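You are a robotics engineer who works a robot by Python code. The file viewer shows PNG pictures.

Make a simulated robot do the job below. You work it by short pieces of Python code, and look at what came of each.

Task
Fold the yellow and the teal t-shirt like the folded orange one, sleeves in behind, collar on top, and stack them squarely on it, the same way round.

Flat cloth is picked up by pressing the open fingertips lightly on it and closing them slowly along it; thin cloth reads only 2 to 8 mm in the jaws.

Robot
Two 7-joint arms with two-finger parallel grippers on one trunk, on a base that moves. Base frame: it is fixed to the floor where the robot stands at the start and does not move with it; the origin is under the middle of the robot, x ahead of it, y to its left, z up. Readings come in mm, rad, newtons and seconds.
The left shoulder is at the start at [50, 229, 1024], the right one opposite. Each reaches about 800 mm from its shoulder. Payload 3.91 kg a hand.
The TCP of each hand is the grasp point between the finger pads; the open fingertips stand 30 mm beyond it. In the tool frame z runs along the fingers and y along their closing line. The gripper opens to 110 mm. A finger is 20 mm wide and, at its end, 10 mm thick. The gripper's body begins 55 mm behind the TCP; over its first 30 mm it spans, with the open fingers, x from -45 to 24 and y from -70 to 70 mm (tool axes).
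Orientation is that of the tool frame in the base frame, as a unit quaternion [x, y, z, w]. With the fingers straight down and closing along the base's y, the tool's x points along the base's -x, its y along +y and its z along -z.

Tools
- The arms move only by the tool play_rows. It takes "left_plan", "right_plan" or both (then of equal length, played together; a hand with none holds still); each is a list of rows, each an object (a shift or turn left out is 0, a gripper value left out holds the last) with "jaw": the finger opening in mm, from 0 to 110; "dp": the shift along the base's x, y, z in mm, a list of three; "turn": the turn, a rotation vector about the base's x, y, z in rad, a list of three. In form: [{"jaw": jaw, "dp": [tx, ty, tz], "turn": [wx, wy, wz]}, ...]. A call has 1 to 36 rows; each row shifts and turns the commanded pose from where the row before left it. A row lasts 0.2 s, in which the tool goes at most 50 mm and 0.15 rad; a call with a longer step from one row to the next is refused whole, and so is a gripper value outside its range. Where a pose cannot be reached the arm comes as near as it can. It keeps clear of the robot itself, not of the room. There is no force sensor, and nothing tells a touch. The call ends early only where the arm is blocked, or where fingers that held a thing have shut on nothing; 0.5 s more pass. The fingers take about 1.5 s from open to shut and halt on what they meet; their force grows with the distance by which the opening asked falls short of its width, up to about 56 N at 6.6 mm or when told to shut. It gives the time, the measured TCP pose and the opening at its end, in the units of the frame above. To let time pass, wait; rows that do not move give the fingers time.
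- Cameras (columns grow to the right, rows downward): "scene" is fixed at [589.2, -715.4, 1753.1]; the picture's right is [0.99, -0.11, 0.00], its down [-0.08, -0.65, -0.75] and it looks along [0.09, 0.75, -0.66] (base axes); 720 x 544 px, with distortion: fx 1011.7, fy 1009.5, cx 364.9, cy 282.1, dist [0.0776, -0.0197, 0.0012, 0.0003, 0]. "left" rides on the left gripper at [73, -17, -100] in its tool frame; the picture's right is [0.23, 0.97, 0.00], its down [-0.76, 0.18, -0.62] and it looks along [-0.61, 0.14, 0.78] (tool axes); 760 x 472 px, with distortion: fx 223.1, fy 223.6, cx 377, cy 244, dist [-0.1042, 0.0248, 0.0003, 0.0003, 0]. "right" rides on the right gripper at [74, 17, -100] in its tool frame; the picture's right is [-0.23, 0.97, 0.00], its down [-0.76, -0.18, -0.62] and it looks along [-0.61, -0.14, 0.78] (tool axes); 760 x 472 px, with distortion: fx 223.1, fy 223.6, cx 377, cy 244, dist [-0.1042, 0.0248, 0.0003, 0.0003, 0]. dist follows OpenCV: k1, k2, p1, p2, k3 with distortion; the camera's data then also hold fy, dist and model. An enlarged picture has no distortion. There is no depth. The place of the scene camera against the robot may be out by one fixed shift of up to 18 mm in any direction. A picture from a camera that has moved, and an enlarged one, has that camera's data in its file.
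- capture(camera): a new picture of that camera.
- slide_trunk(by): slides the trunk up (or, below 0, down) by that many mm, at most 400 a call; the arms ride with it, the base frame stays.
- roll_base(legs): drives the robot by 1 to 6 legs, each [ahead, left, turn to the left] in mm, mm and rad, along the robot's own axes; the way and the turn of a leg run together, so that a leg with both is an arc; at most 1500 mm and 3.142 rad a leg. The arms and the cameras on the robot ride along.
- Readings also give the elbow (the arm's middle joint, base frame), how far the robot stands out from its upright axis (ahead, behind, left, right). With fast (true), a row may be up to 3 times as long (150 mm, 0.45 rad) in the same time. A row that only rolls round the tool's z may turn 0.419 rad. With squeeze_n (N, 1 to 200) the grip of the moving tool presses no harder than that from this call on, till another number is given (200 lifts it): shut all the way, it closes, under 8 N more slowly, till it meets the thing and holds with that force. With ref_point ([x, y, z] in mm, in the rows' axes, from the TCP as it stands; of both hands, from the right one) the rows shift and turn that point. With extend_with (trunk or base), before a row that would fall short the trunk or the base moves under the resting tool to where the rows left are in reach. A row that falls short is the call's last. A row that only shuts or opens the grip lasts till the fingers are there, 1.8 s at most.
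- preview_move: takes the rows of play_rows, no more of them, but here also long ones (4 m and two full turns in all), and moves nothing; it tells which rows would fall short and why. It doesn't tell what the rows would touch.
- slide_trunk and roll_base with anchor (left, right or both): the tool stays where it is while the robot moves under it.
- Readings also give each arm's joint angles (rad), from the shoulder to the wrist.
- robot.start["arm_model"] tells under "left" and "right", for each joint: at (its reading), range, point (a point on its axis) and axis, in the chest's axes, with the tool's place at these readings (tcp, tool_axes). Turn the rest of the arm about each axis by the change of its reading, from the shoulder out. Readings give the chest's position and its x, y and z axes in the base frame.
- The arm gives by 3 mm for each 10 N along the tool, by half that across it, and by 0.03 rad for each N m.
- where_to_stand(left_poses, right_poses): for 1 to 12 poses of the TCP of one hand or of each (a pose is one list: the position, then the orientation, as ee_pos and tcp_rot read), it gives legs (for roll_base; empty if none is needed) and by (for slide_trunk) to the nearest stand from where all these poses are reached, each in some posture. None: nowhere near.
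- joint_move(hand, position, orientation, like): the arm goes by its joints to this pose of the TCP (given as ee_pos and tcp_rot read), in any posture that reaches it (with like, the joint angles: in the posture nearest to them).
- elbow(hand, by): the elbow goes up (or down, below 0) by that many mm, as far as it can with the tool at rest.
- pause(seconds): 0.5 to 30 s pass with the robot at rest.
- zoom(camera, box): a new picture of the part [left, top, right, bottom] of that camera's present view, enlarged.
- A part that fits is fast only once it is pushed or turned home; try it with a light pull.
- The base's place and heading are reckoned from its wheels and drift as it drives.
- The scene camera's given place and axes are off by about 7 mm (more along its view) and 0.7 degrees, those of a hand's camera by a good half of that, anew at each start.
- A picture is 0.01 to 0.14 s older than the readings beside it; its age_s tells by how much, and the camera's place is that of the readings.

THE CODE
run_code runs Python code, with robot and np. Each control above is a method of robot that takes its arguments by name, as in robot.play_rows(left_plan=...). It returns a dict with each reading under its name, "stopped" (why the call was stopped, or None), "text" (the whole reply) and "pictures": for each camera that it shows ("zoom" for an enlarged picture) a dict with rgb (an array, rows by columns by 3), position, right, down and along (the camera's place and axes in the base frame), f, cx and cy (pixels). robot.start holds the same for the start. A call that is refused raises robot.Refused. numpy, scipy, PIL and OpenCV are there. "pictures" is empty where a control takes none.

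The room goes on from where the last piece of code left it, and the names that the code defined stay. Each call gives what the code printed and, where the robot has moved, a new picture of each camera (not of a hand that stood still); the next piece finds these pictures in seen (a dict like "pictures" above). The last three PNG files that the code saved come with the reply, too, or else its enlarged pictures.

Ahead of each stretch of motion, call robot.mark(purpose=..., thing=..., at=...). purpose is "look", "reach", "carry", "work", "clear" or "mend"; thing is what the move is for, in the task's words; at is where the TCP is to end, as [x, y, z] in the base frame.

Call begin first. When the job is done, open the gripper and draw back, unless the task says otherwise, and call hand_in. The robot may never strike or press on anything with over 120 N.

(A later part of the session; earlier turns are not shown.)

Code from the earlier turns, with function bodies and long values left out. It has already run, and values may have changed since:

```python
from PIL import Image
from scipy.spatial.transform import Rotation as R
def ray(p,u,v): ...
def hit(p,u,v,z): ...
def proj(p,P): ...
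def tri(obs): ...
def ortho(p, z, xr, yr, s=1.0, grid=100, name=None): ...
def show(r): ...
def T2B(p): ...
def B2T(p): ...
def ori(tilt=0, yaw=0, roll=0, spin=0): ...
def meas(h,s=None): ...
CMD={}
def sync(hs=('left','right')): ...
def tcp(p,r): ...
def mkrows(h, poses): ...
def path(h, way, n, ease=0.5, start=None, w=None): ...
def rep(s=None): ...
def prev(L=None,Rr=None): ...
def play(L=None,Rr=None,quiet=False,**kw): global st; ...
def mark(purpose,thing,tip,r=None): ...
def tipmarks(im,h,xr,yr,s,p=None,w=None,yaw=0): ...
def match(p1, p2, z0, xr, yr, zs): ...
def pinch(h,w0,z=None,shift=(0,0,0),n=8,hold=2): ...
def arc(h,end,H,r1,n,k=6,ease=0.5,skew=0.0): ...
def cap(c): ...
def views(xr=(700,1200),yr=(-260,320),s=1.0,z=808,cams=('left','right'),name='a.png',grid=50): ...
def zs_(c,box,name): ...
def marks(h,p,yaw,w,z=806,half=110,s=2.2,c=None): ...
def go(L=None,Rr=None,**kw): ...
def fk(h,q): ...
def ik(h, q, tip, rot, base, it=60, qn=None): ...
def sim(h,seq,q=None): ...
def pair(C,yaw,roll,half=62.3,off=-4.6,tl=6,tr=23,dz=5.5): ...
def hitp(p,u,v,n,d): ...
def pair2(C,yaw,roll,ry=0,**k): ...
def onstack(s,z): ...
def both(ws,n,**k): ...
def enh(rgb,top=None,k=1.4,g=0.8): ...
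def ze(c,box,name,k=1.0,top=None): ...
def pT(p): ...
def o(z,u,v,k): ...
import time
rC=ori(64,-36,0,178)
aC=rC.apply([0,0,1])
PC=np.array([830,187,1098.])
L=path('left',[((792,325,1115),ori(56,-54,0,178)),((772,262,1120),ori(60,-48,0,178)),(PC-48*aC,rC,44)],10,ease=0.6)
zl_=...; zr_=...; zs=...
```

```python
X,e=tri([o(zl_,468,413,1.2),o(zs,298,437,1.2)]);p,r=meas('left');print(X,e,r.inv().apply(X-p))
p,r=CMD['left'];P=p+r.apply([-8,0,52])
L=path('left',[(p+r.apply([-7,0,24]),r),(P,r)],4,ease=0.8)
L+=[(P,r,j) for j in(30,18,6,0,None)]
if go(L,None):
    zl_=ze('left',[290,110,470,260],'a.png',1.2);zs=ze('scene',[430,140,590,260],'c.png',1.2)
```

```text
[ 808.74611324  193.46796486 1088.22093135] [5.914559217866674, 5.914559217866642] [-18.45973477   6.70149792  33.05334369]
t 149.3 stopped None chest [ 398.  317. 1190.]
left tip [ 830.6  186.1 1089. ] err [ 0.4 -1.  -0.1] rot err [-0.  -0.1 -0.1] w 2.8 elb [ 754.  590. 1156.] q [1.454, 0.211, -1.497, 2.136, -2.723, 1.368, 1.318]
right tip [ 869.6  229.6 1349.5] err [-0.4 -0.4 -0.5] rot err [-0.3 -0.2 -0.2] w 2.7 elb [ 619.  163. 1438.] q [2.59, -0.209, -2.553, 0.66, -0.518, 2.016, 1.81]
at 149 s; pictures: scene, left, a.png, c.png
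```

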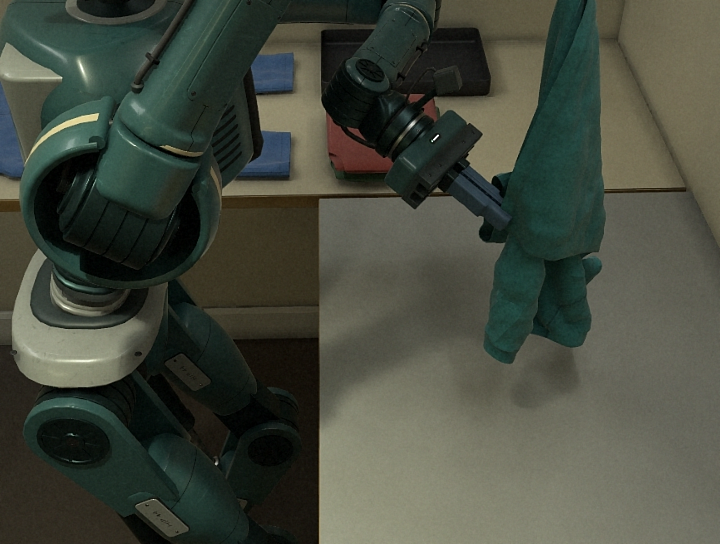

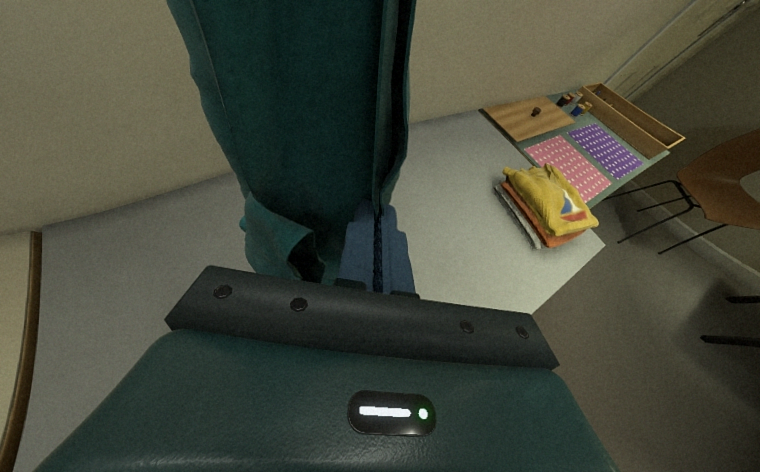

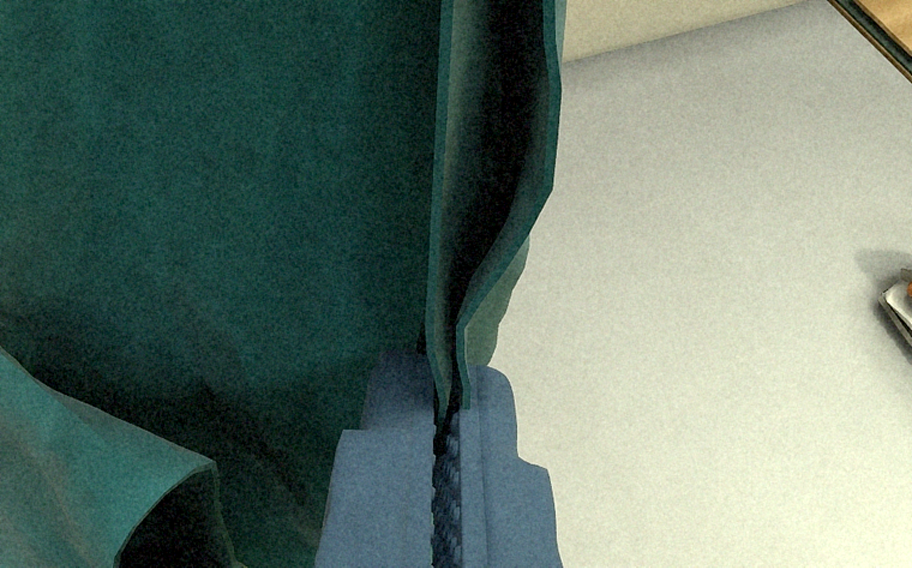

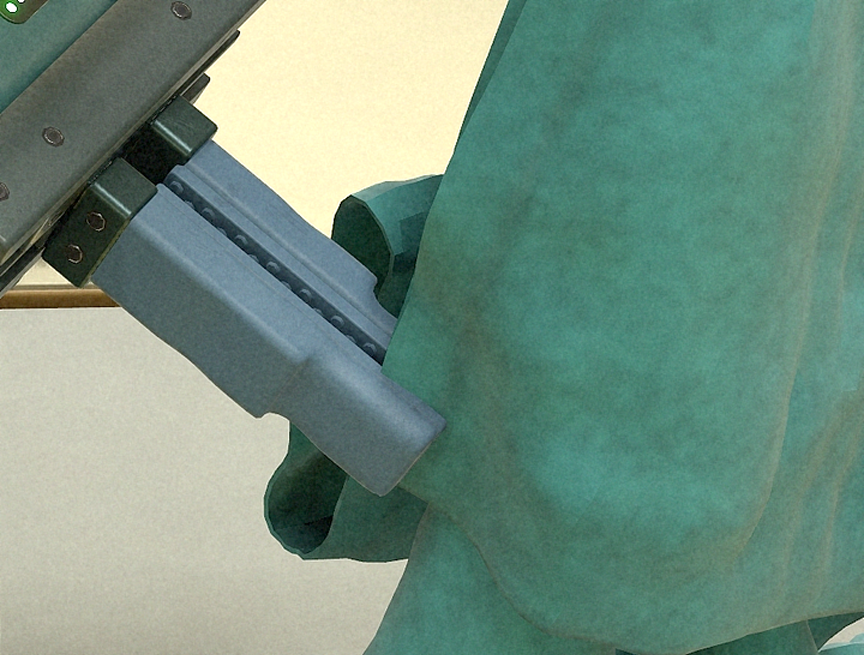

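```python
L=path('left',[((785,280,1175),ori(52,-25,0,140)),((815,360,1290),ori(35,0,0,90))],16,ease=0.6,w=[.5,1])
Rr=path('right',[((860,175,1325),ori(20,-45,0,-250)),((825,108,1293),ori(22,0,0,-325))],16,ease=0.6,w=[.5,1])
print([round(float(np.linalg.norm(a[0]-b[0]))) for a,b in zip(L,Rr)])
mark('work','teal t-shirt',(815,360,1290),ori(35,0,0,90))
go(L,Rr)
```

```text
[261, 253, 243, 233, 222, 212, 204, 198, 196, 197, 203, 212, 222, 234, 244, 252]
NOT PLAYED: right hand would fall short: row 14, 15, 16 (row 14: joint 1, 7 at its end (1 is at the shoulder); short by 11.0 mm and 0.07 rad; another posture of the arm reaches the last pose; with extend_with the robot looks for a place from which the rows are in reach)
at 149 s; pictures: scene
```

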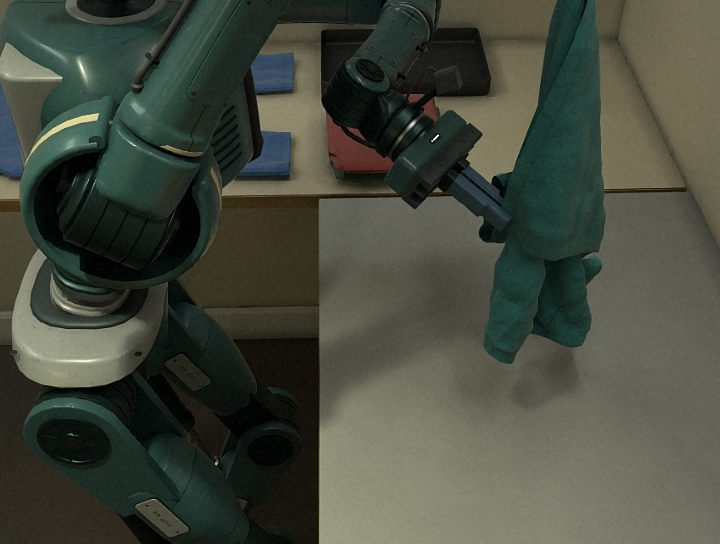

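```python
for sp,tl in[(-305,15),(-295,15),(-280,15)]:
    Rr=path('right',[((860,175,1325),ori(18,-45,0,-235)),((835,108,1290),ori(tl,0,0,sp))],16,ease=0.6,w=[.5,1])
    if go(L,Rr): print(sp);break
```

```text
t 153.0 stopped None chest [ 398.  317. 1190.]
left tip [ 815.   359.9 1290.3] err [-0.  -0.1  0.3] rot err [-0.   0.1  0.2] w 2.7 elb [ 666.  647. 1388.] q [2.3, 0.4, -1.417, 1.785, -1.419, 1.747, -0.159]
right tip [ 834.8  107.7 1291.2] err [-0.2 -0.3  1.2] rot err [-0.1  0.4 -0.3] w 2.7 elb [ 564.  -84. 1420.] q [2.709, 0.641, -2.131, 1.581, -0.902, 1.618, 2.937]
-305
at 153 s; pictures: scene, right, left
```

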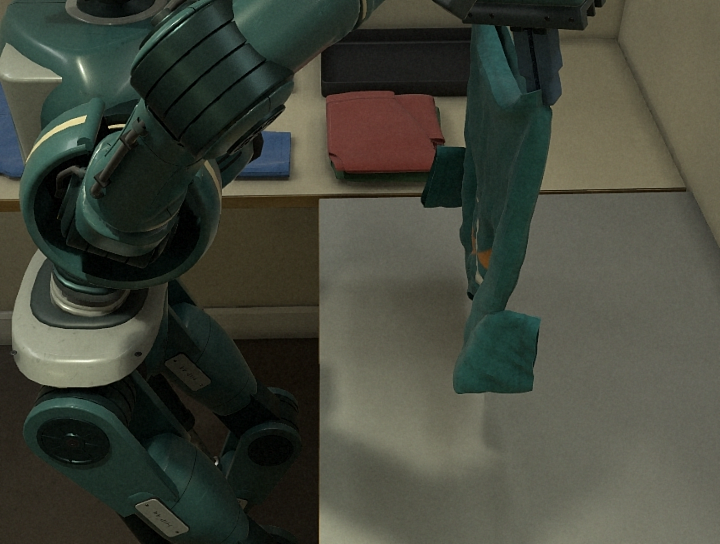

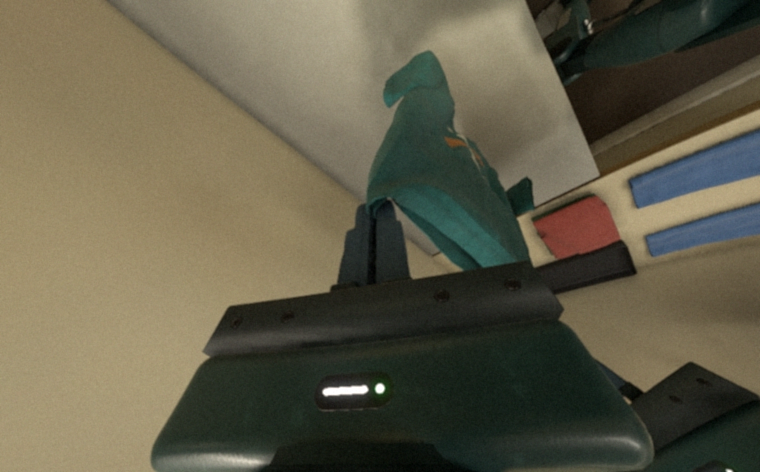

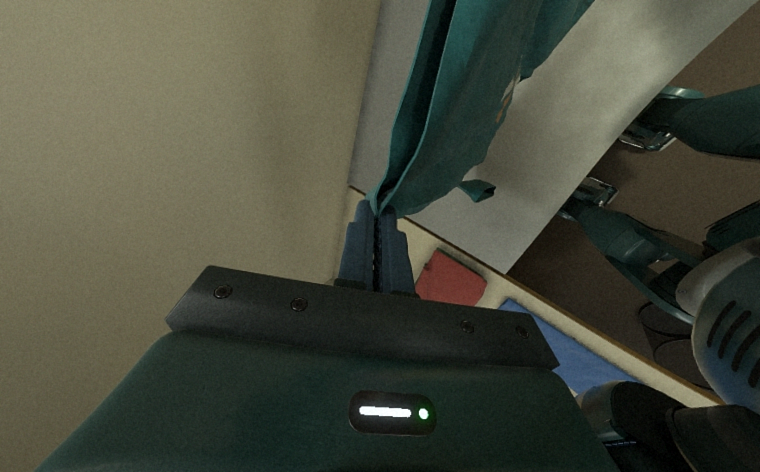

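```python
pl,pr,ps=pT(cap('left')),pT(cap('right')),pT(cap('scene'))
print('L cuff',tri([(ps,421,200),(pl,493,195)]),tri([(ps,436,148),(pr,528,178)]),tri([(ps,421,200),(pr,524,178)]))
print('R cuff',tri([(ps,532,391),(pr,390,106)]),tri([(ps,455,392),(pr,430,51)]))
B=(425,245,0,1190)
PL=[((790,360,1290),ori(25,0,0,135)),((730,430,1270),ori(8,0,0,180)),((745,300,1075),ori(6,0,0,180)),((742,60,822),ori(4,0,-6,180))]
PR=[((960,200,1290),ori(25,10,0,-300)),((990,430,1270),ori(35,30,0,-295)),((1008,300,1075),ori(22,25,0,-305)),((1005,60,826),ori(8,0,10,-310))]
sim('left',[x+(B,) for x in PL]);sim('right',[x+(B,) for x in PR])
```

```text
L cuff (array([764.27975612, 412.65411852, 957.33801538]), [3.38238668831494, 3.3823866883147153]) (array([ 765.7409209 ,  273.47039587, 1131.04220268]), [1.1543651953406138, 1.1543651953407068]) (array([773.74616528, 401.23513628, 964.67789219]), [7.233773467163628, 7.233773467163729])
R cuff (array([883.12602047, 110.68174877, 914.96429525]), [13.387261971309737, 13.387261971309517]) (array([782.22979065,  99.71302976, 923.57024738]), [0.2708998838680451, 0.27089988386795133])
left [ 790  360 1290] [ 2.63  0.62 -1.72  1.89 -1.02  1.62  0.46] 0.0 0.0 [ 606.  638. 1419.]
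left [ 730  430 1270] [ 2.65  0.83 -1.75  1.95 -0.79  1.81  1.16] 0.0 0.0 [ 585.  689. 1386.]
left [ 745  300 1075] [ 2.31  0.43 -1.9   2.17 -1.1   1.24  1.56] 0.0 0.0 [ 693.  586. 1381.]
left [742  60 822] [ 1.62 -0.39 -2.12  1.42 -1.53  0.93  1.81] 0.0 0.0 [ 755.  340. 1194.]
right [ 960  200 1290] [ 2.42  0.24 -1.9   1.23 -1.07  1.45  2.83] 0.0 0.0 [ 683.  -40. 1414.]
right [ 990  430 1270] [ 2.26 -0.37 -1.93  0.58 -0.96  1.24  2.42] 0.0 0.0 [ 697.  145. 1365.]
right [1008  300 1075] [ 2.05  0.02 -2.05  1.18 -1.16  1.06  2.8 ] 0.0 0.0 [ 755.   28. 1325.]
right [1005   60  826] [ 1.66  0.47 -2.28  1.23 -1.13  0.77  2.82] 0.0 0.0 [ 759. -110. 1202.]
at 156 s; pictures: none, as the robot has not moved
```

```python
L=path('left',[((775,420,1285),ori(25,0,0,135)),((722,520,1255),ori(8,0,0,175))],16,ease=0.7,w=[.5,1])
Rr=path('right',[((945,240,1285),ori(28,12,0,-300)),((982,520,1258),ori(48,38,0,-295))],16,ease=0.7,w=[.5,1])
print([round(float(np.linalg.norm(a[0]-b[0]))) for a,b in zip(L,Rr)])
L2=path('left',[((728,490,1185),ori(8,0,0,178)),((745,350,1040),ori(6,0,-5,180)),((745,190,880),ori(5,0,-12,180)),((743,118,822),ori(4,0,-16,180))],20,ease=0.5,start=L[-1][:2],w=[.14,.48,.84,1])
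R2=path('right',[((990,490,1188),ori(44,36,0,-296)),((1008,350,1043),ori(28,28,0,-302)),((1009,190,884),ori(14,12,5,-306)),((1008,118,826),ori(8,0,10,-305))],20,ease=0.5,start=Rr[-1][:2],w=[.14,.48,.84,1])
prev(L+L2,Rr+R2)
```

```text
[253, 252, 252, 251, 250, 249, 248, 248, 246, 245, 244, 246, 249, 253, 257, 260]
left_plan 36 max step 40.0 0.14
right_plan 36 max step 42.3 0.11
every row is in reach
at 158 s; pictures: scene
```

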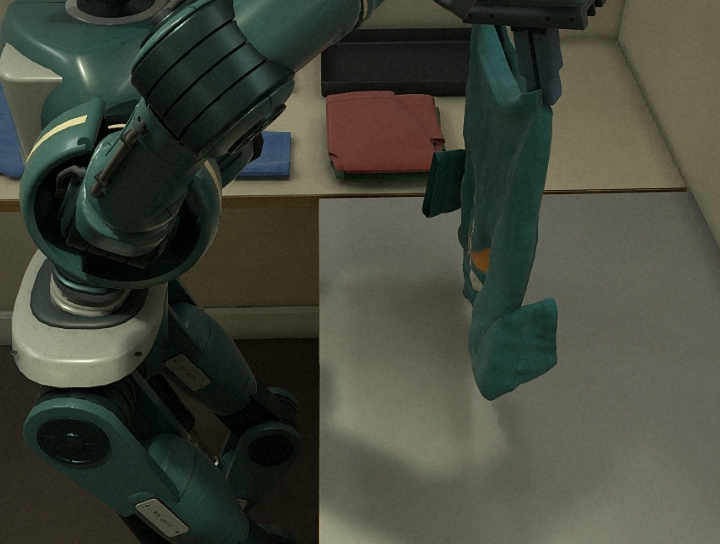

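```python
mark('carry','teal t-shirt',(743,118,822),ori(4,0,-16,180))
if go(L,Rr):
    time.sleep(1.5)
    ze('scene',[250,0,720,330],'a.png',1.4)
```

```text
t 161.5 stopped None chest [ 398.  317. 1190.]
left tip [ 722.2  518.8 1255.8] err [ 0.2 -1.2  0.8] rot err [-0.2  0.1  0. ] w 2.7 elb [ 585.  773. 1352.] q [2.45, 0.888, -1.592, 1.957, -0.908, 1.885, 1.093]
right tip [ 982.1  520.3 1258.4] err [0.1 0.3 0.4] rot err [-0.1  0.2 -0.4] w 2.7 elb [ 689.  172. 1365.] q [2.218, -0.218, -1.874, 0.888, -1.169, 0.895, 2.499]
at 163 s; pictures: scene, right, left, a.png
```

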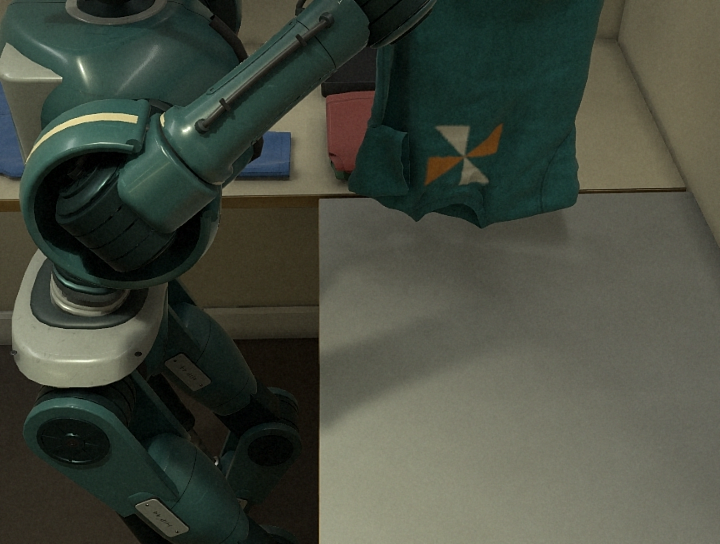

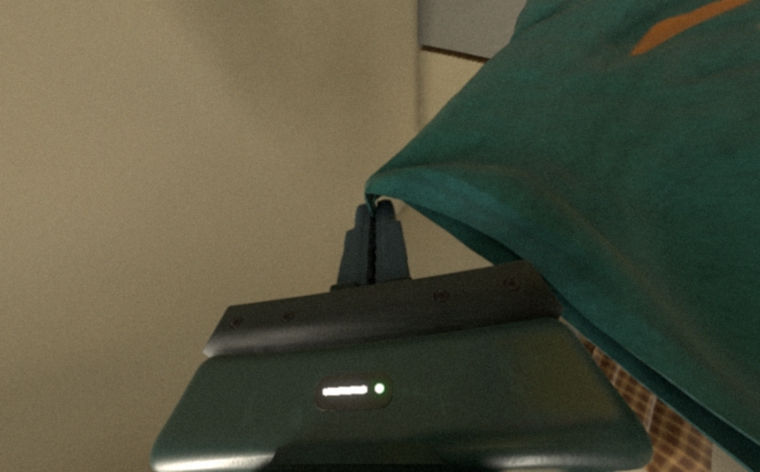

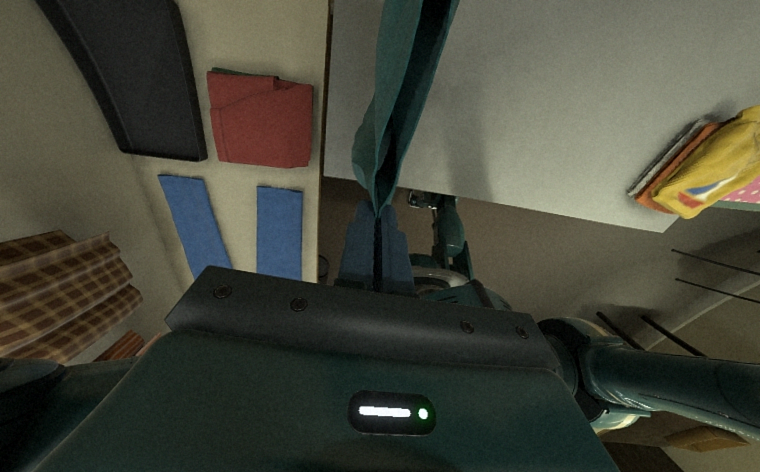

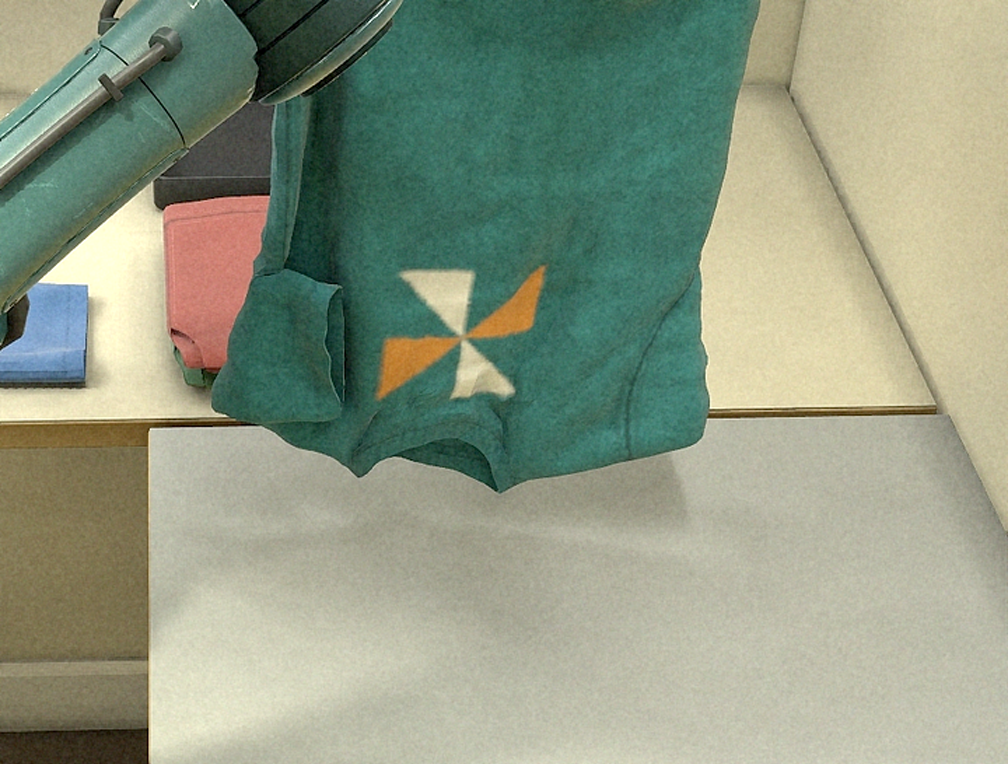

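```python
ps=pT(cap('scene'));print(hitp(ps,483,227,(0,1,0),520).round(),hitp(ps,418,222,(0,1,0),520).round())
L=path('left',[((716,520,1205),ori(0,0,10,175))],7,ease=0.8)
Rr=path('right',[((970,520,1290),ori(48,38,0,-295))],7,ease=0.8)
mark('mend','teal t-shirt',(716,520,1205),ori(0,0,10,175))
if go(L,Rr):
    time.sleep(1.0)
    ze('scene',[250,0,720,330],'a.png',1.4)
```

```text
[873. 520. 825.] [776. 520. 837.]
t 166.3 stopped None chest [ 398.  317. 1190.]
left tip [ 716.3  519.5 1205.3] err [ 0.3 -0.5  0.3] rot err [-0.  -0.2  0. ] w 2.7 elb [ 597.  752. 1369.] q [2.473, 0.792, -1.792, 2.016, -0.892, 1.866, 1.105]
right tip [ 969.7  519.9 1290.9] err [-0.3 -0.1  0.9] rot err [-0.1  0.2 -0.4] w 2.7 elb [ 679.  175. 1377.] q [2.265, -0.223, -1.834, 0.848, -1.138, 0.963, 2.473]
at 167 s; pictures: scene, right, left, a.png
```

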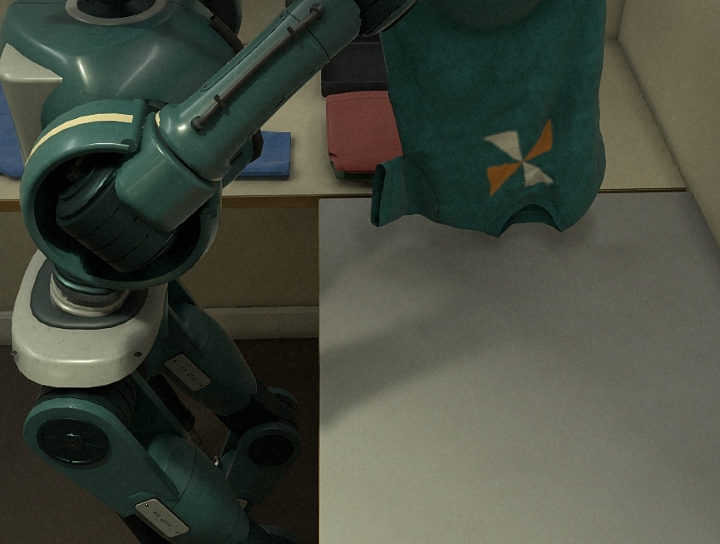

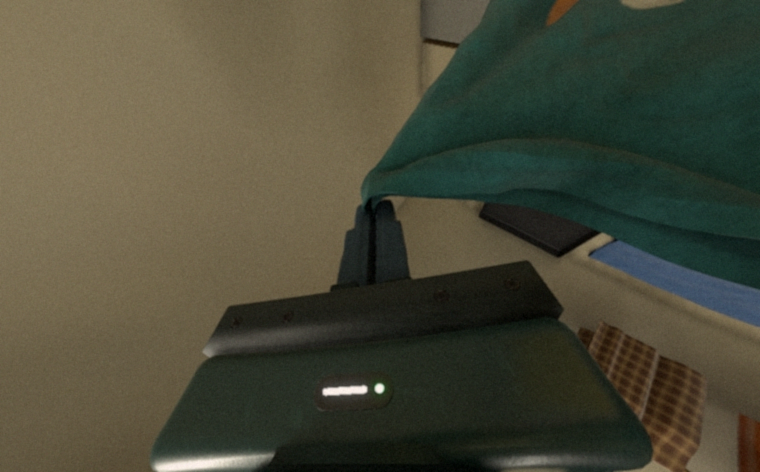

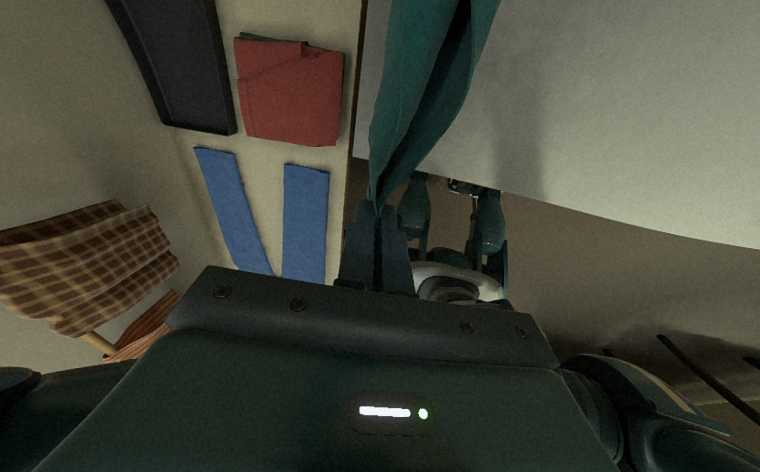

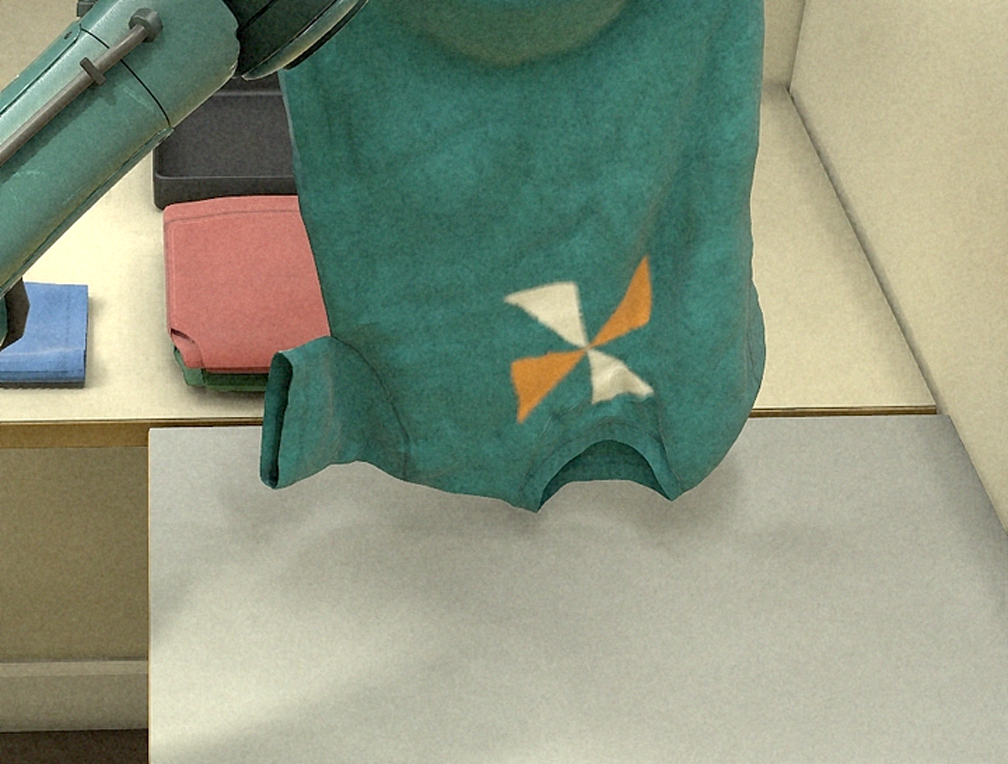

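```python
w=[.14,.34,.64,.86,1]
L=path('left',[((725,470,1142),ori(2,0,6,177)),((742,385,1068),ori(4,0,0,180)),((748,250,955),ori(5,0,-10,180)),((745,150,872),ori(4,0,-20,180)),((742,92,835),ori(4,0,-26,180))],22,ease=0.5,w=w)
Rr=path('right',[((984,470,1207),ori(44,36,0,-296)),((1004,385,1103),ori(32,30,0,-301)),((1013,250,965),ori(18,18,4,-305)),((1011,150,876),ori(10,6,8,-306)),((1008,92,838),ori(8,0,10,-305))],22,ease=0.5,w=w)
mark('carry','teal t-shirt',(742,92,835),ori(4,0,-26,180))
if go(L,Rr):
    Image.fromarray(enh(ortho(pT(cap('scene')),806,(600,1200),(0,640),1.4,grid=50),k=1)).save('a.png')
```

```text
t 172.2 stopped None chest [ 398.  317. 1189.]
left tip [741.8  91.2 835.5] err [-0.2 -0.8  0.5] rot err [-0.1  0.1  0.2] w 2.8 elb [ 746.  457. 1165.] q [1.52, -0.227, -2.039, 1.466, -1.772, 0.675, 1.826]
right tip [1007.5   90.8  838.9] err [-0.5 -1.2  0.9] rot err [-0.4  0.2 -0.1] w 2.7 elb [ 729.  -40. 1194.] q [1.63, 0.473, -2.243, 1.038, -1.03, 0.869, 2.531]
at 172 s; pictures: scene, right, left, a.png
```

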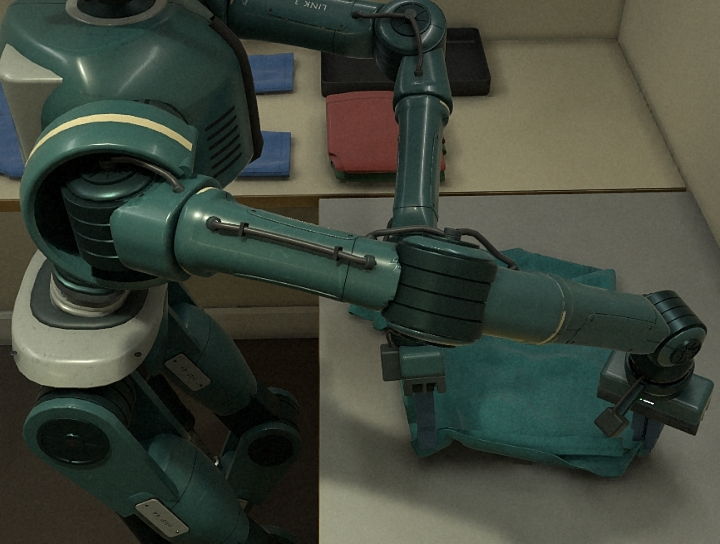

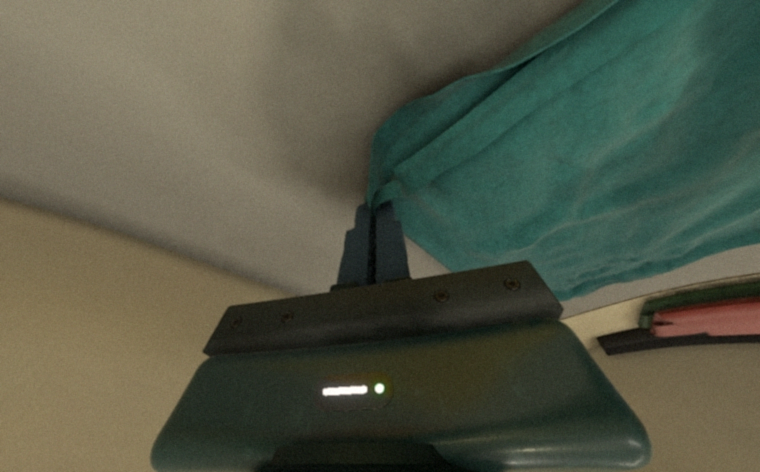

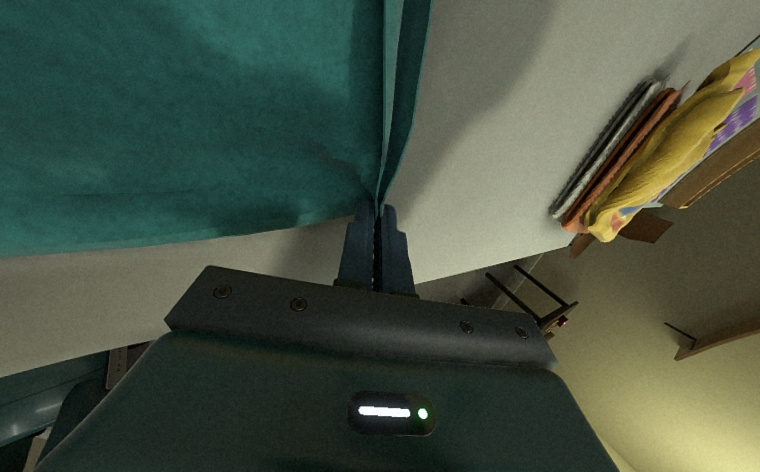

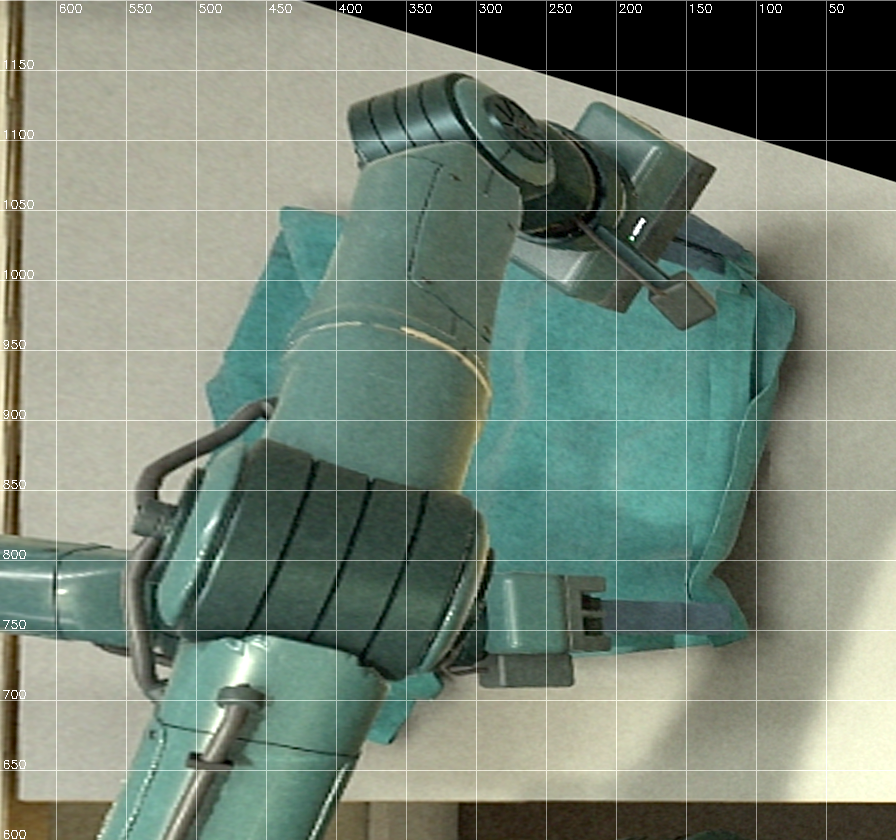

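```python
L=path('left',[((738,80,812),ori(2,0,-22,180))],5,ease=0.5)
Rr=path('right',[((1012,78,817),ori(4,0,18,-328))],5,ease=0.5)
L+=[(L[-1][0],L[-1][1],11),(L[-1][0],L[-1][1],None)];Rr+=[(Rr[-1][0],Rr[-1][1],11),(Rr[-1][0],Rr[-1][1],None)]
mark('clear','teal t-shirt',(738,10,812),ori(2,0,-22,180))
if go(L,Rr):
    st=robot.roll_base(legs=[[0,-65,0]]);sync();rep()
    views(xr=(650,1120),yr=(-40,330),s=1.1,z=808,cams=('scene','left','right'))
```

```text
t 173.9 stopped None chest [ 398.  317. 1192.]
left tip [738.   79.2 812.2] err [ 0.  -0.8  0.2] rot err [-0.3  0.1 -0.2] w 10.6 elb [ 735.  439. 1134.] q [1.403, -0.29, -1.995, 1.312, -1.726, 0.785, 1.696]
right tip [1011.6   78.6  817.4] err [-0.4  0.6  0.4] rot err [-0.   0.2 -0.1] w 10.6 elb [ 730.  -34. 1156.] q [1.484, 0.456, -2.142, 0.773, -0.815, 0.988, 2.634]
t 175.4 stopped None chest [ 398.  253. 1192.]
left tip [737.8  14.7 812.1] err [0. 0. 0.] rot err [0. 0. 0.] w 10.6 elb [ 734.  374. 1135.] q [1.403, -0.288, -1.995, 1.314, -1.726, 0.785, 1.696]
right tip [1011.1   13.   817.5] err [0. 0. 0.] rot err [0. 0. 0.] w 10.6 elb [ 729. -100. 1156.] q [1.484, 0.457, -2.142, 0.773, -0.815, 0.988, 2.634]
at 175 s; pictures: scene, right, left, a.png
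```

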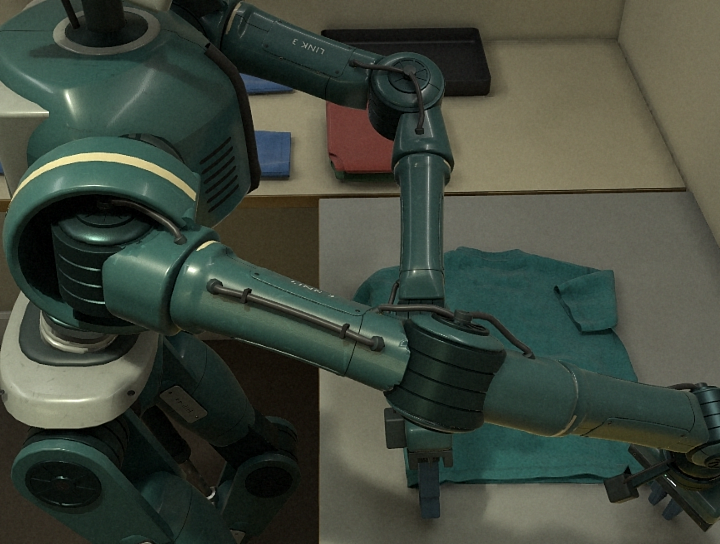

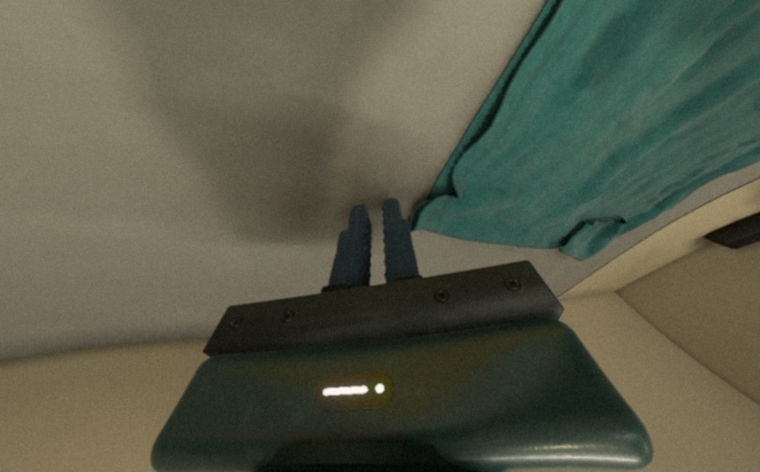

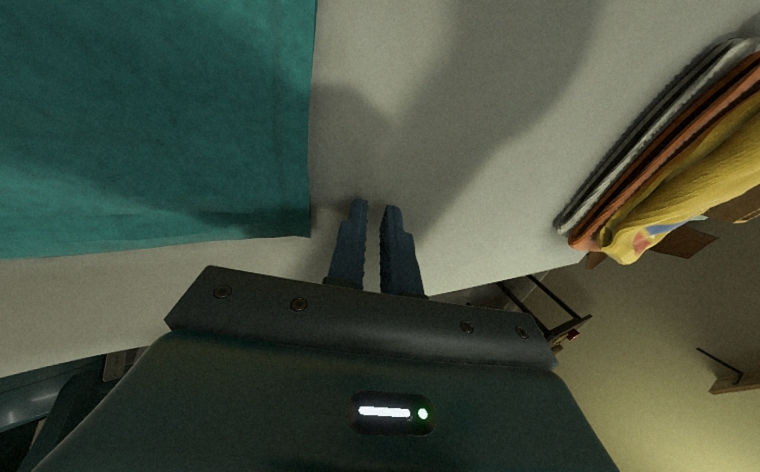

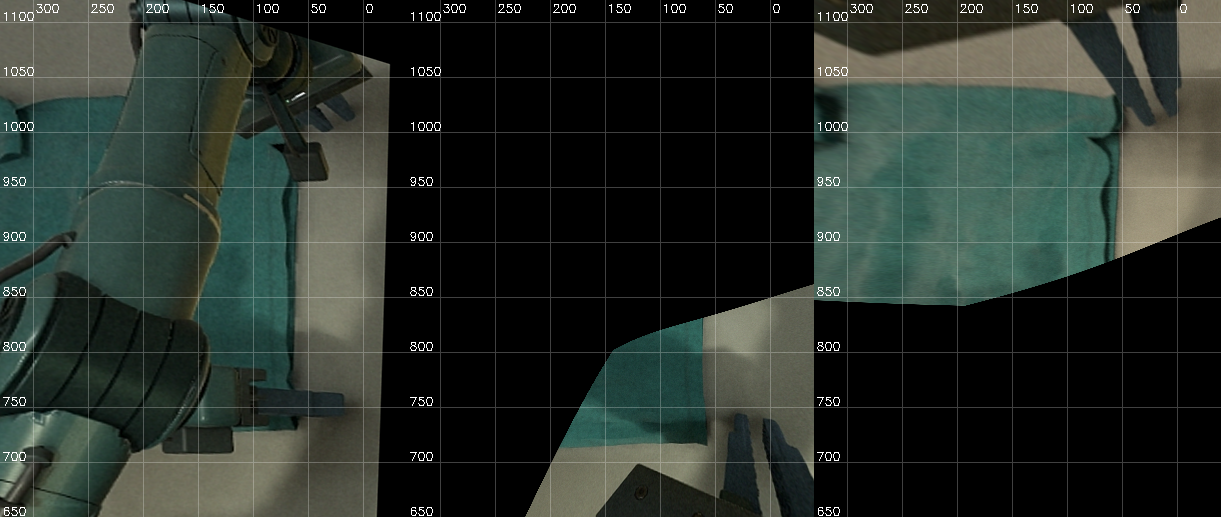

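```python
L=path('left',[((738,60,880),ori(2,0,-18,175),40),((720,250,945),ori(0,0,-6,145)),((700,380,915),ori(0,0,0,122))],14,ease=0.6)
Rr=path('right',[((990,20,880),ori(4,0,12,-320),40),((830,30,930),ori(2,0,4,-290)),((735,55,905),ori(2,0,0,-270))],14,ease=0.6)
mark('reach','teal t-shirt',(700,380,915),ori(0,0,0,122))
if go(L,Rr):
    Image.fromarray(enh(ortho(pT(cap('scene')),805,(600,1150),(0,560),1.6,grid=50),k=1)).save('a.png')
    views(xr=(600,1150),yr=(0,560),s=1.1,z=805,name='b.png')
```

```text
t 178.7 stopped None chest [ 398.  252. 1191.]
left tip [699.9 379.6 915.4] err [-0.1 -0.4  0.4] rot err [-0.2  0.2 -0. ] w 39.8 elb [ 697.  656. 1254.] q [1.859, 0.66, -2.094, 2.332, -1.637, 1.164, 0.616]
right tip [735.2  55.  905.5] err [0.2 0.  0.5] rot err [ 0.1 -0.1 -0.1] w 39.8 elb [ 644. -213. 1234.] q [1.834, 0.911, -2.126, 2.283, -1.712, 1.199, 2.927]
at 179 s; pictures: scene, right, left, a.png, b.png
```

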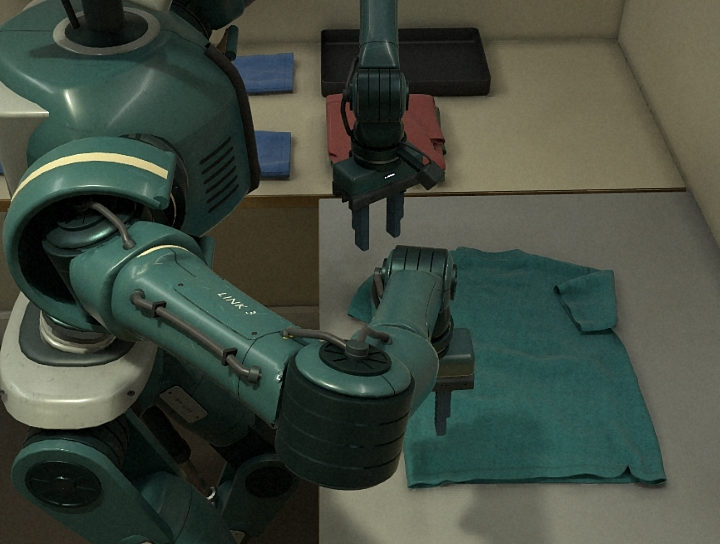

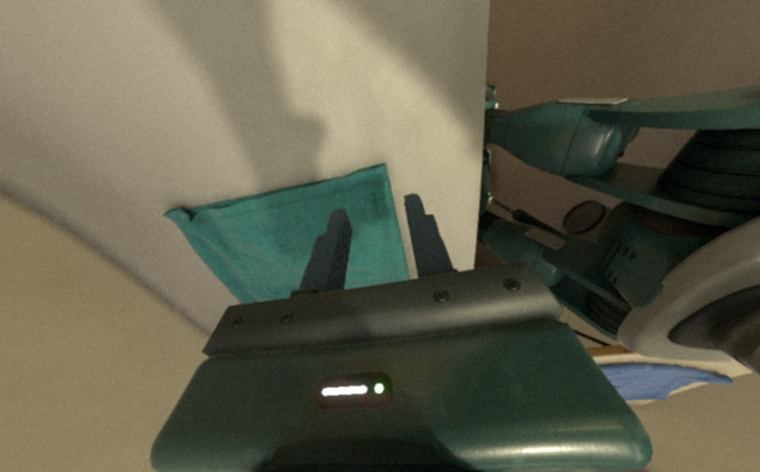

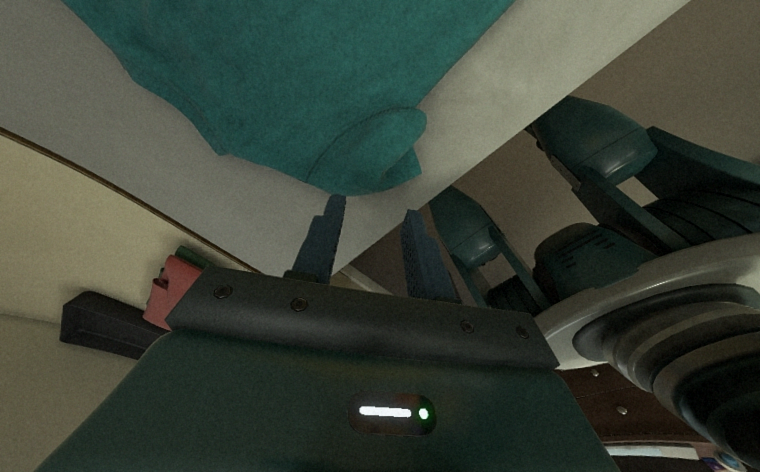

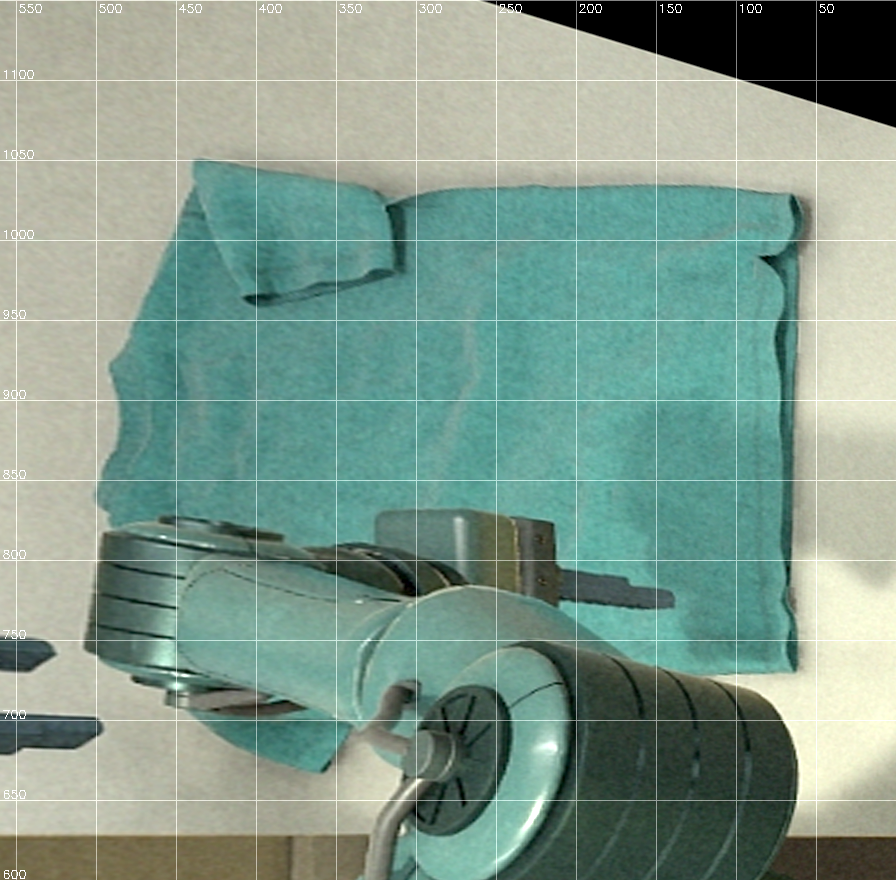

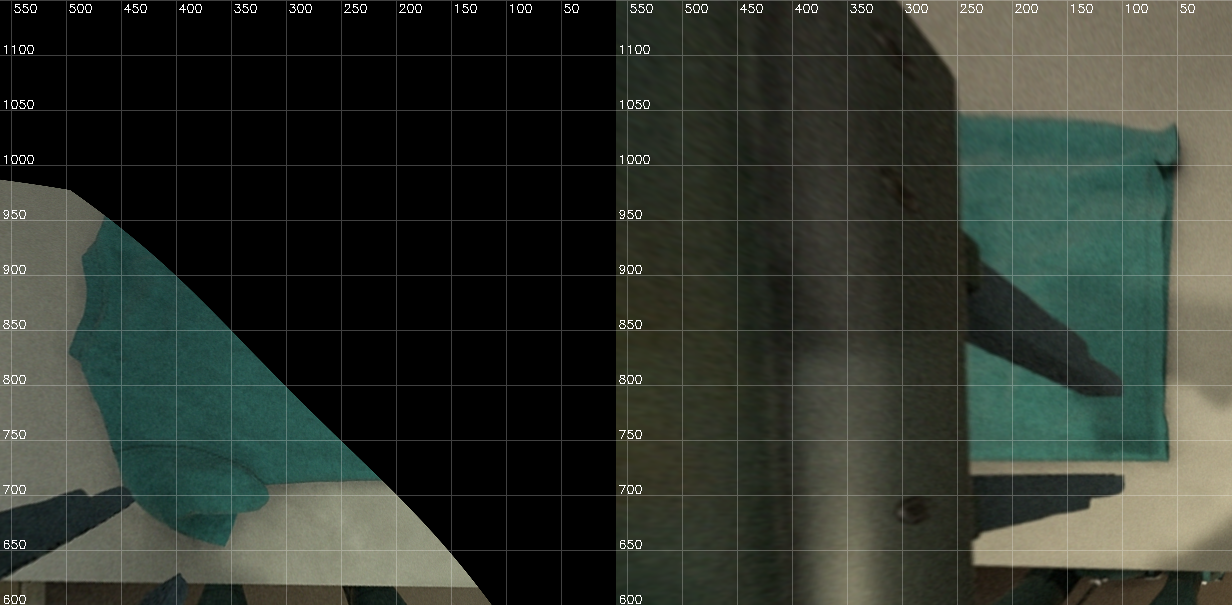

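```python
zl_=ze('left',[290,85,450,215],'a.png',1.5)
Image.fromarray(enh(ortho(zl_,808,(630,790),(290,480),4,grid=50),k=1)).save('b.png')
ze('scene',[330,250,430,340],'c.png',1.0);
```

```text
at 179 s; pictures: a.png, b.png, c.png
```

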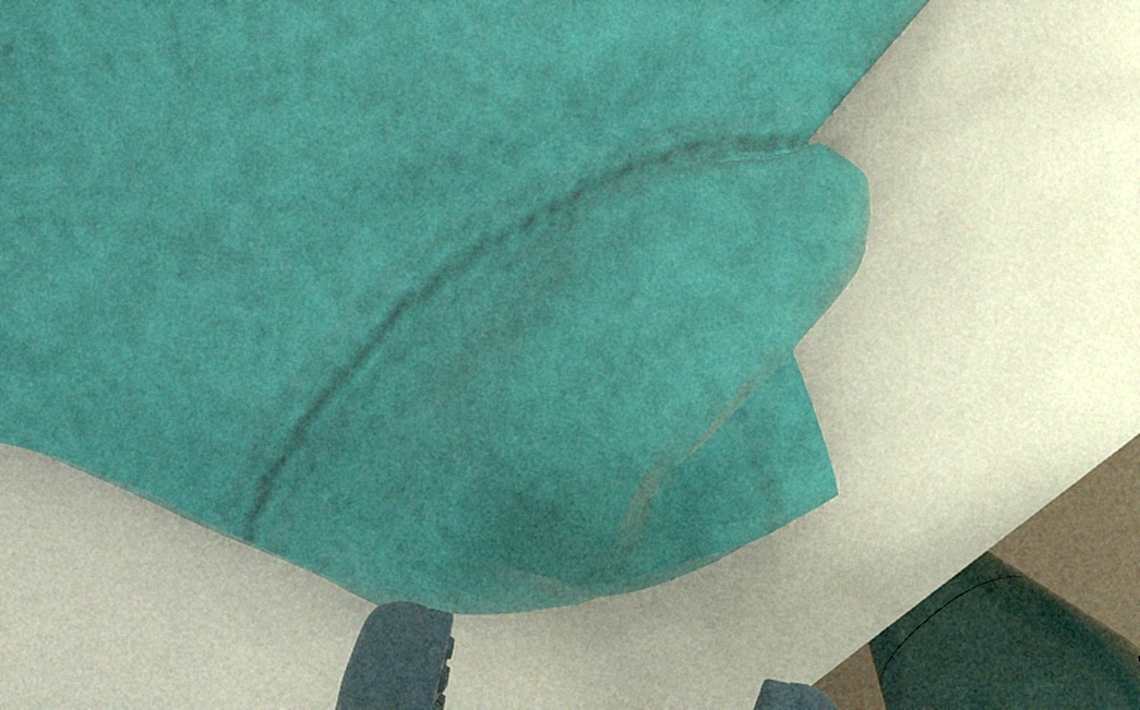

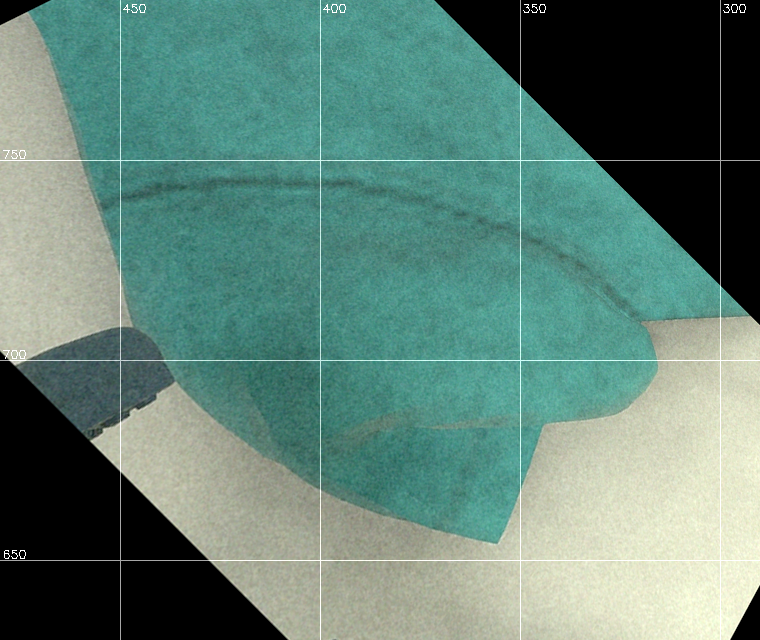

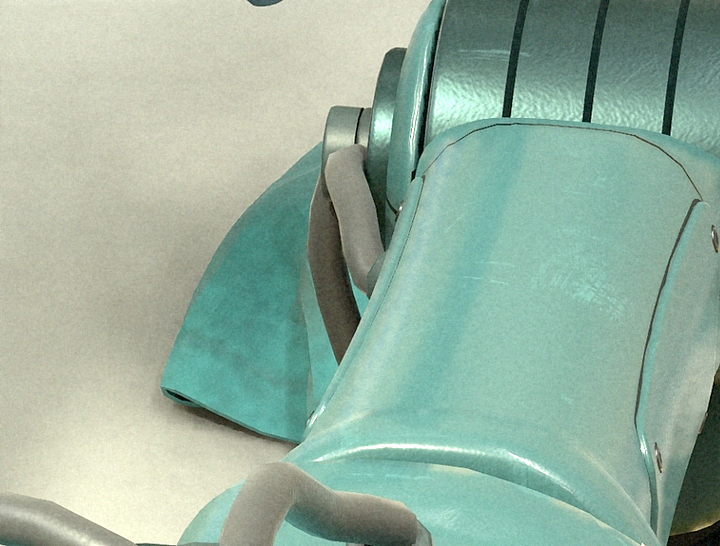

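```python
rl=R.from_rotvec(np.radians(3)*np.array([0.94,-0.34,0]))*ori(0,0,0,160)
rr=ori(3,0,0,-266)
L=path('left',[((672,366,850),rl,36),((670,365,822),rl)],7,ease=0.8)
Rr=path('right',[((743,72,850),rr,34),((744,73,826),rr)],7,ease=0.8)
mark('reach','teal t-shirt',(670,365,801),rl)
if go(L,Rr):
    Image.fromarray(enh(np.hstack([marks('left',(670,365,0),160,36,806,half=70,s=3.5),marks('right',(744,73,0),94,34,807,half=70,s=3.5)]),k=1)).save('a.png')
```

```text
Traceback (most recent call last):
  File "code86", line 7, in <module>
    if go(L,Rr):
       ~~^^^^^^
  File "code29", line 9, in go
    play(L,Rr,**kw);return True
    ~~~~^^^^^^^^^^^
  File "code11", line 59, in play
    st=robot.play_rows(**kw)
Refused: row 3 steps farther than a row can; nothing moved
at 179 s; pictures: scene
```

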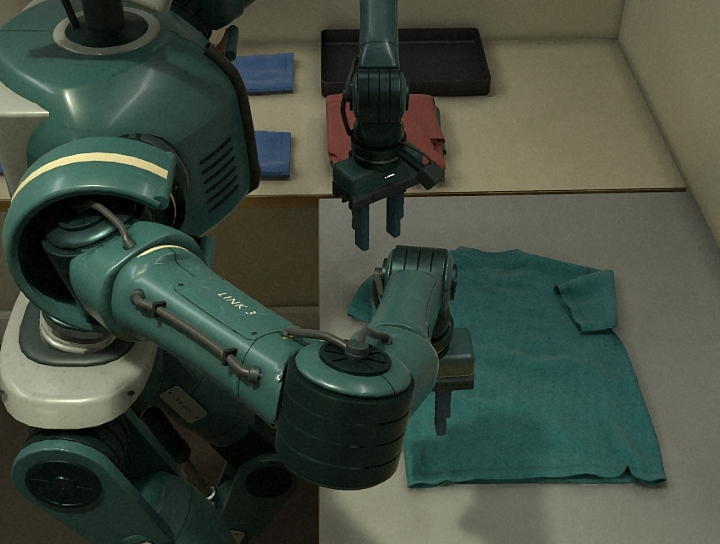

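```python
L=path('left',[((670,365,822),rl,36)],8,ease=0.6)
Rr=path('right',[((744,73,826),rr,34)],8,ease=0.6)
if go(L,Rr):
    Image.fromarray(enh(np.hstack([marks('left',(670,365,0),160,36,806,half=70,s=3.5),marks('right',(744,73,0),94,34,807,half=70,s=3.5)]),k=1)).save('a.png')
```

```text
t 180.7 stopped None chest [ 397.  252. 1192.]
left tip [670.2 364.6 822.6] err [ 0.2 -0.4  0.6] rot err [ 0.  -0.2  0.3] w 35.7 elb [ 730.  614. 1178.] q [1.562, 0.501, -2.171, 2.274, -2.004, 1.182, 1.538]
right tip [744.5  73.1 826.6] err [0.5 0.1 0.6] rot err [-0.2 -0.2 -0.2] w 33.7 elb [ 672. -190. 1176.] q [1.545, 0.81, -2.084, 2.152, -1.96, 1.14, 2.944]
at 181 s; pictures: scene, right, left, a.png
```

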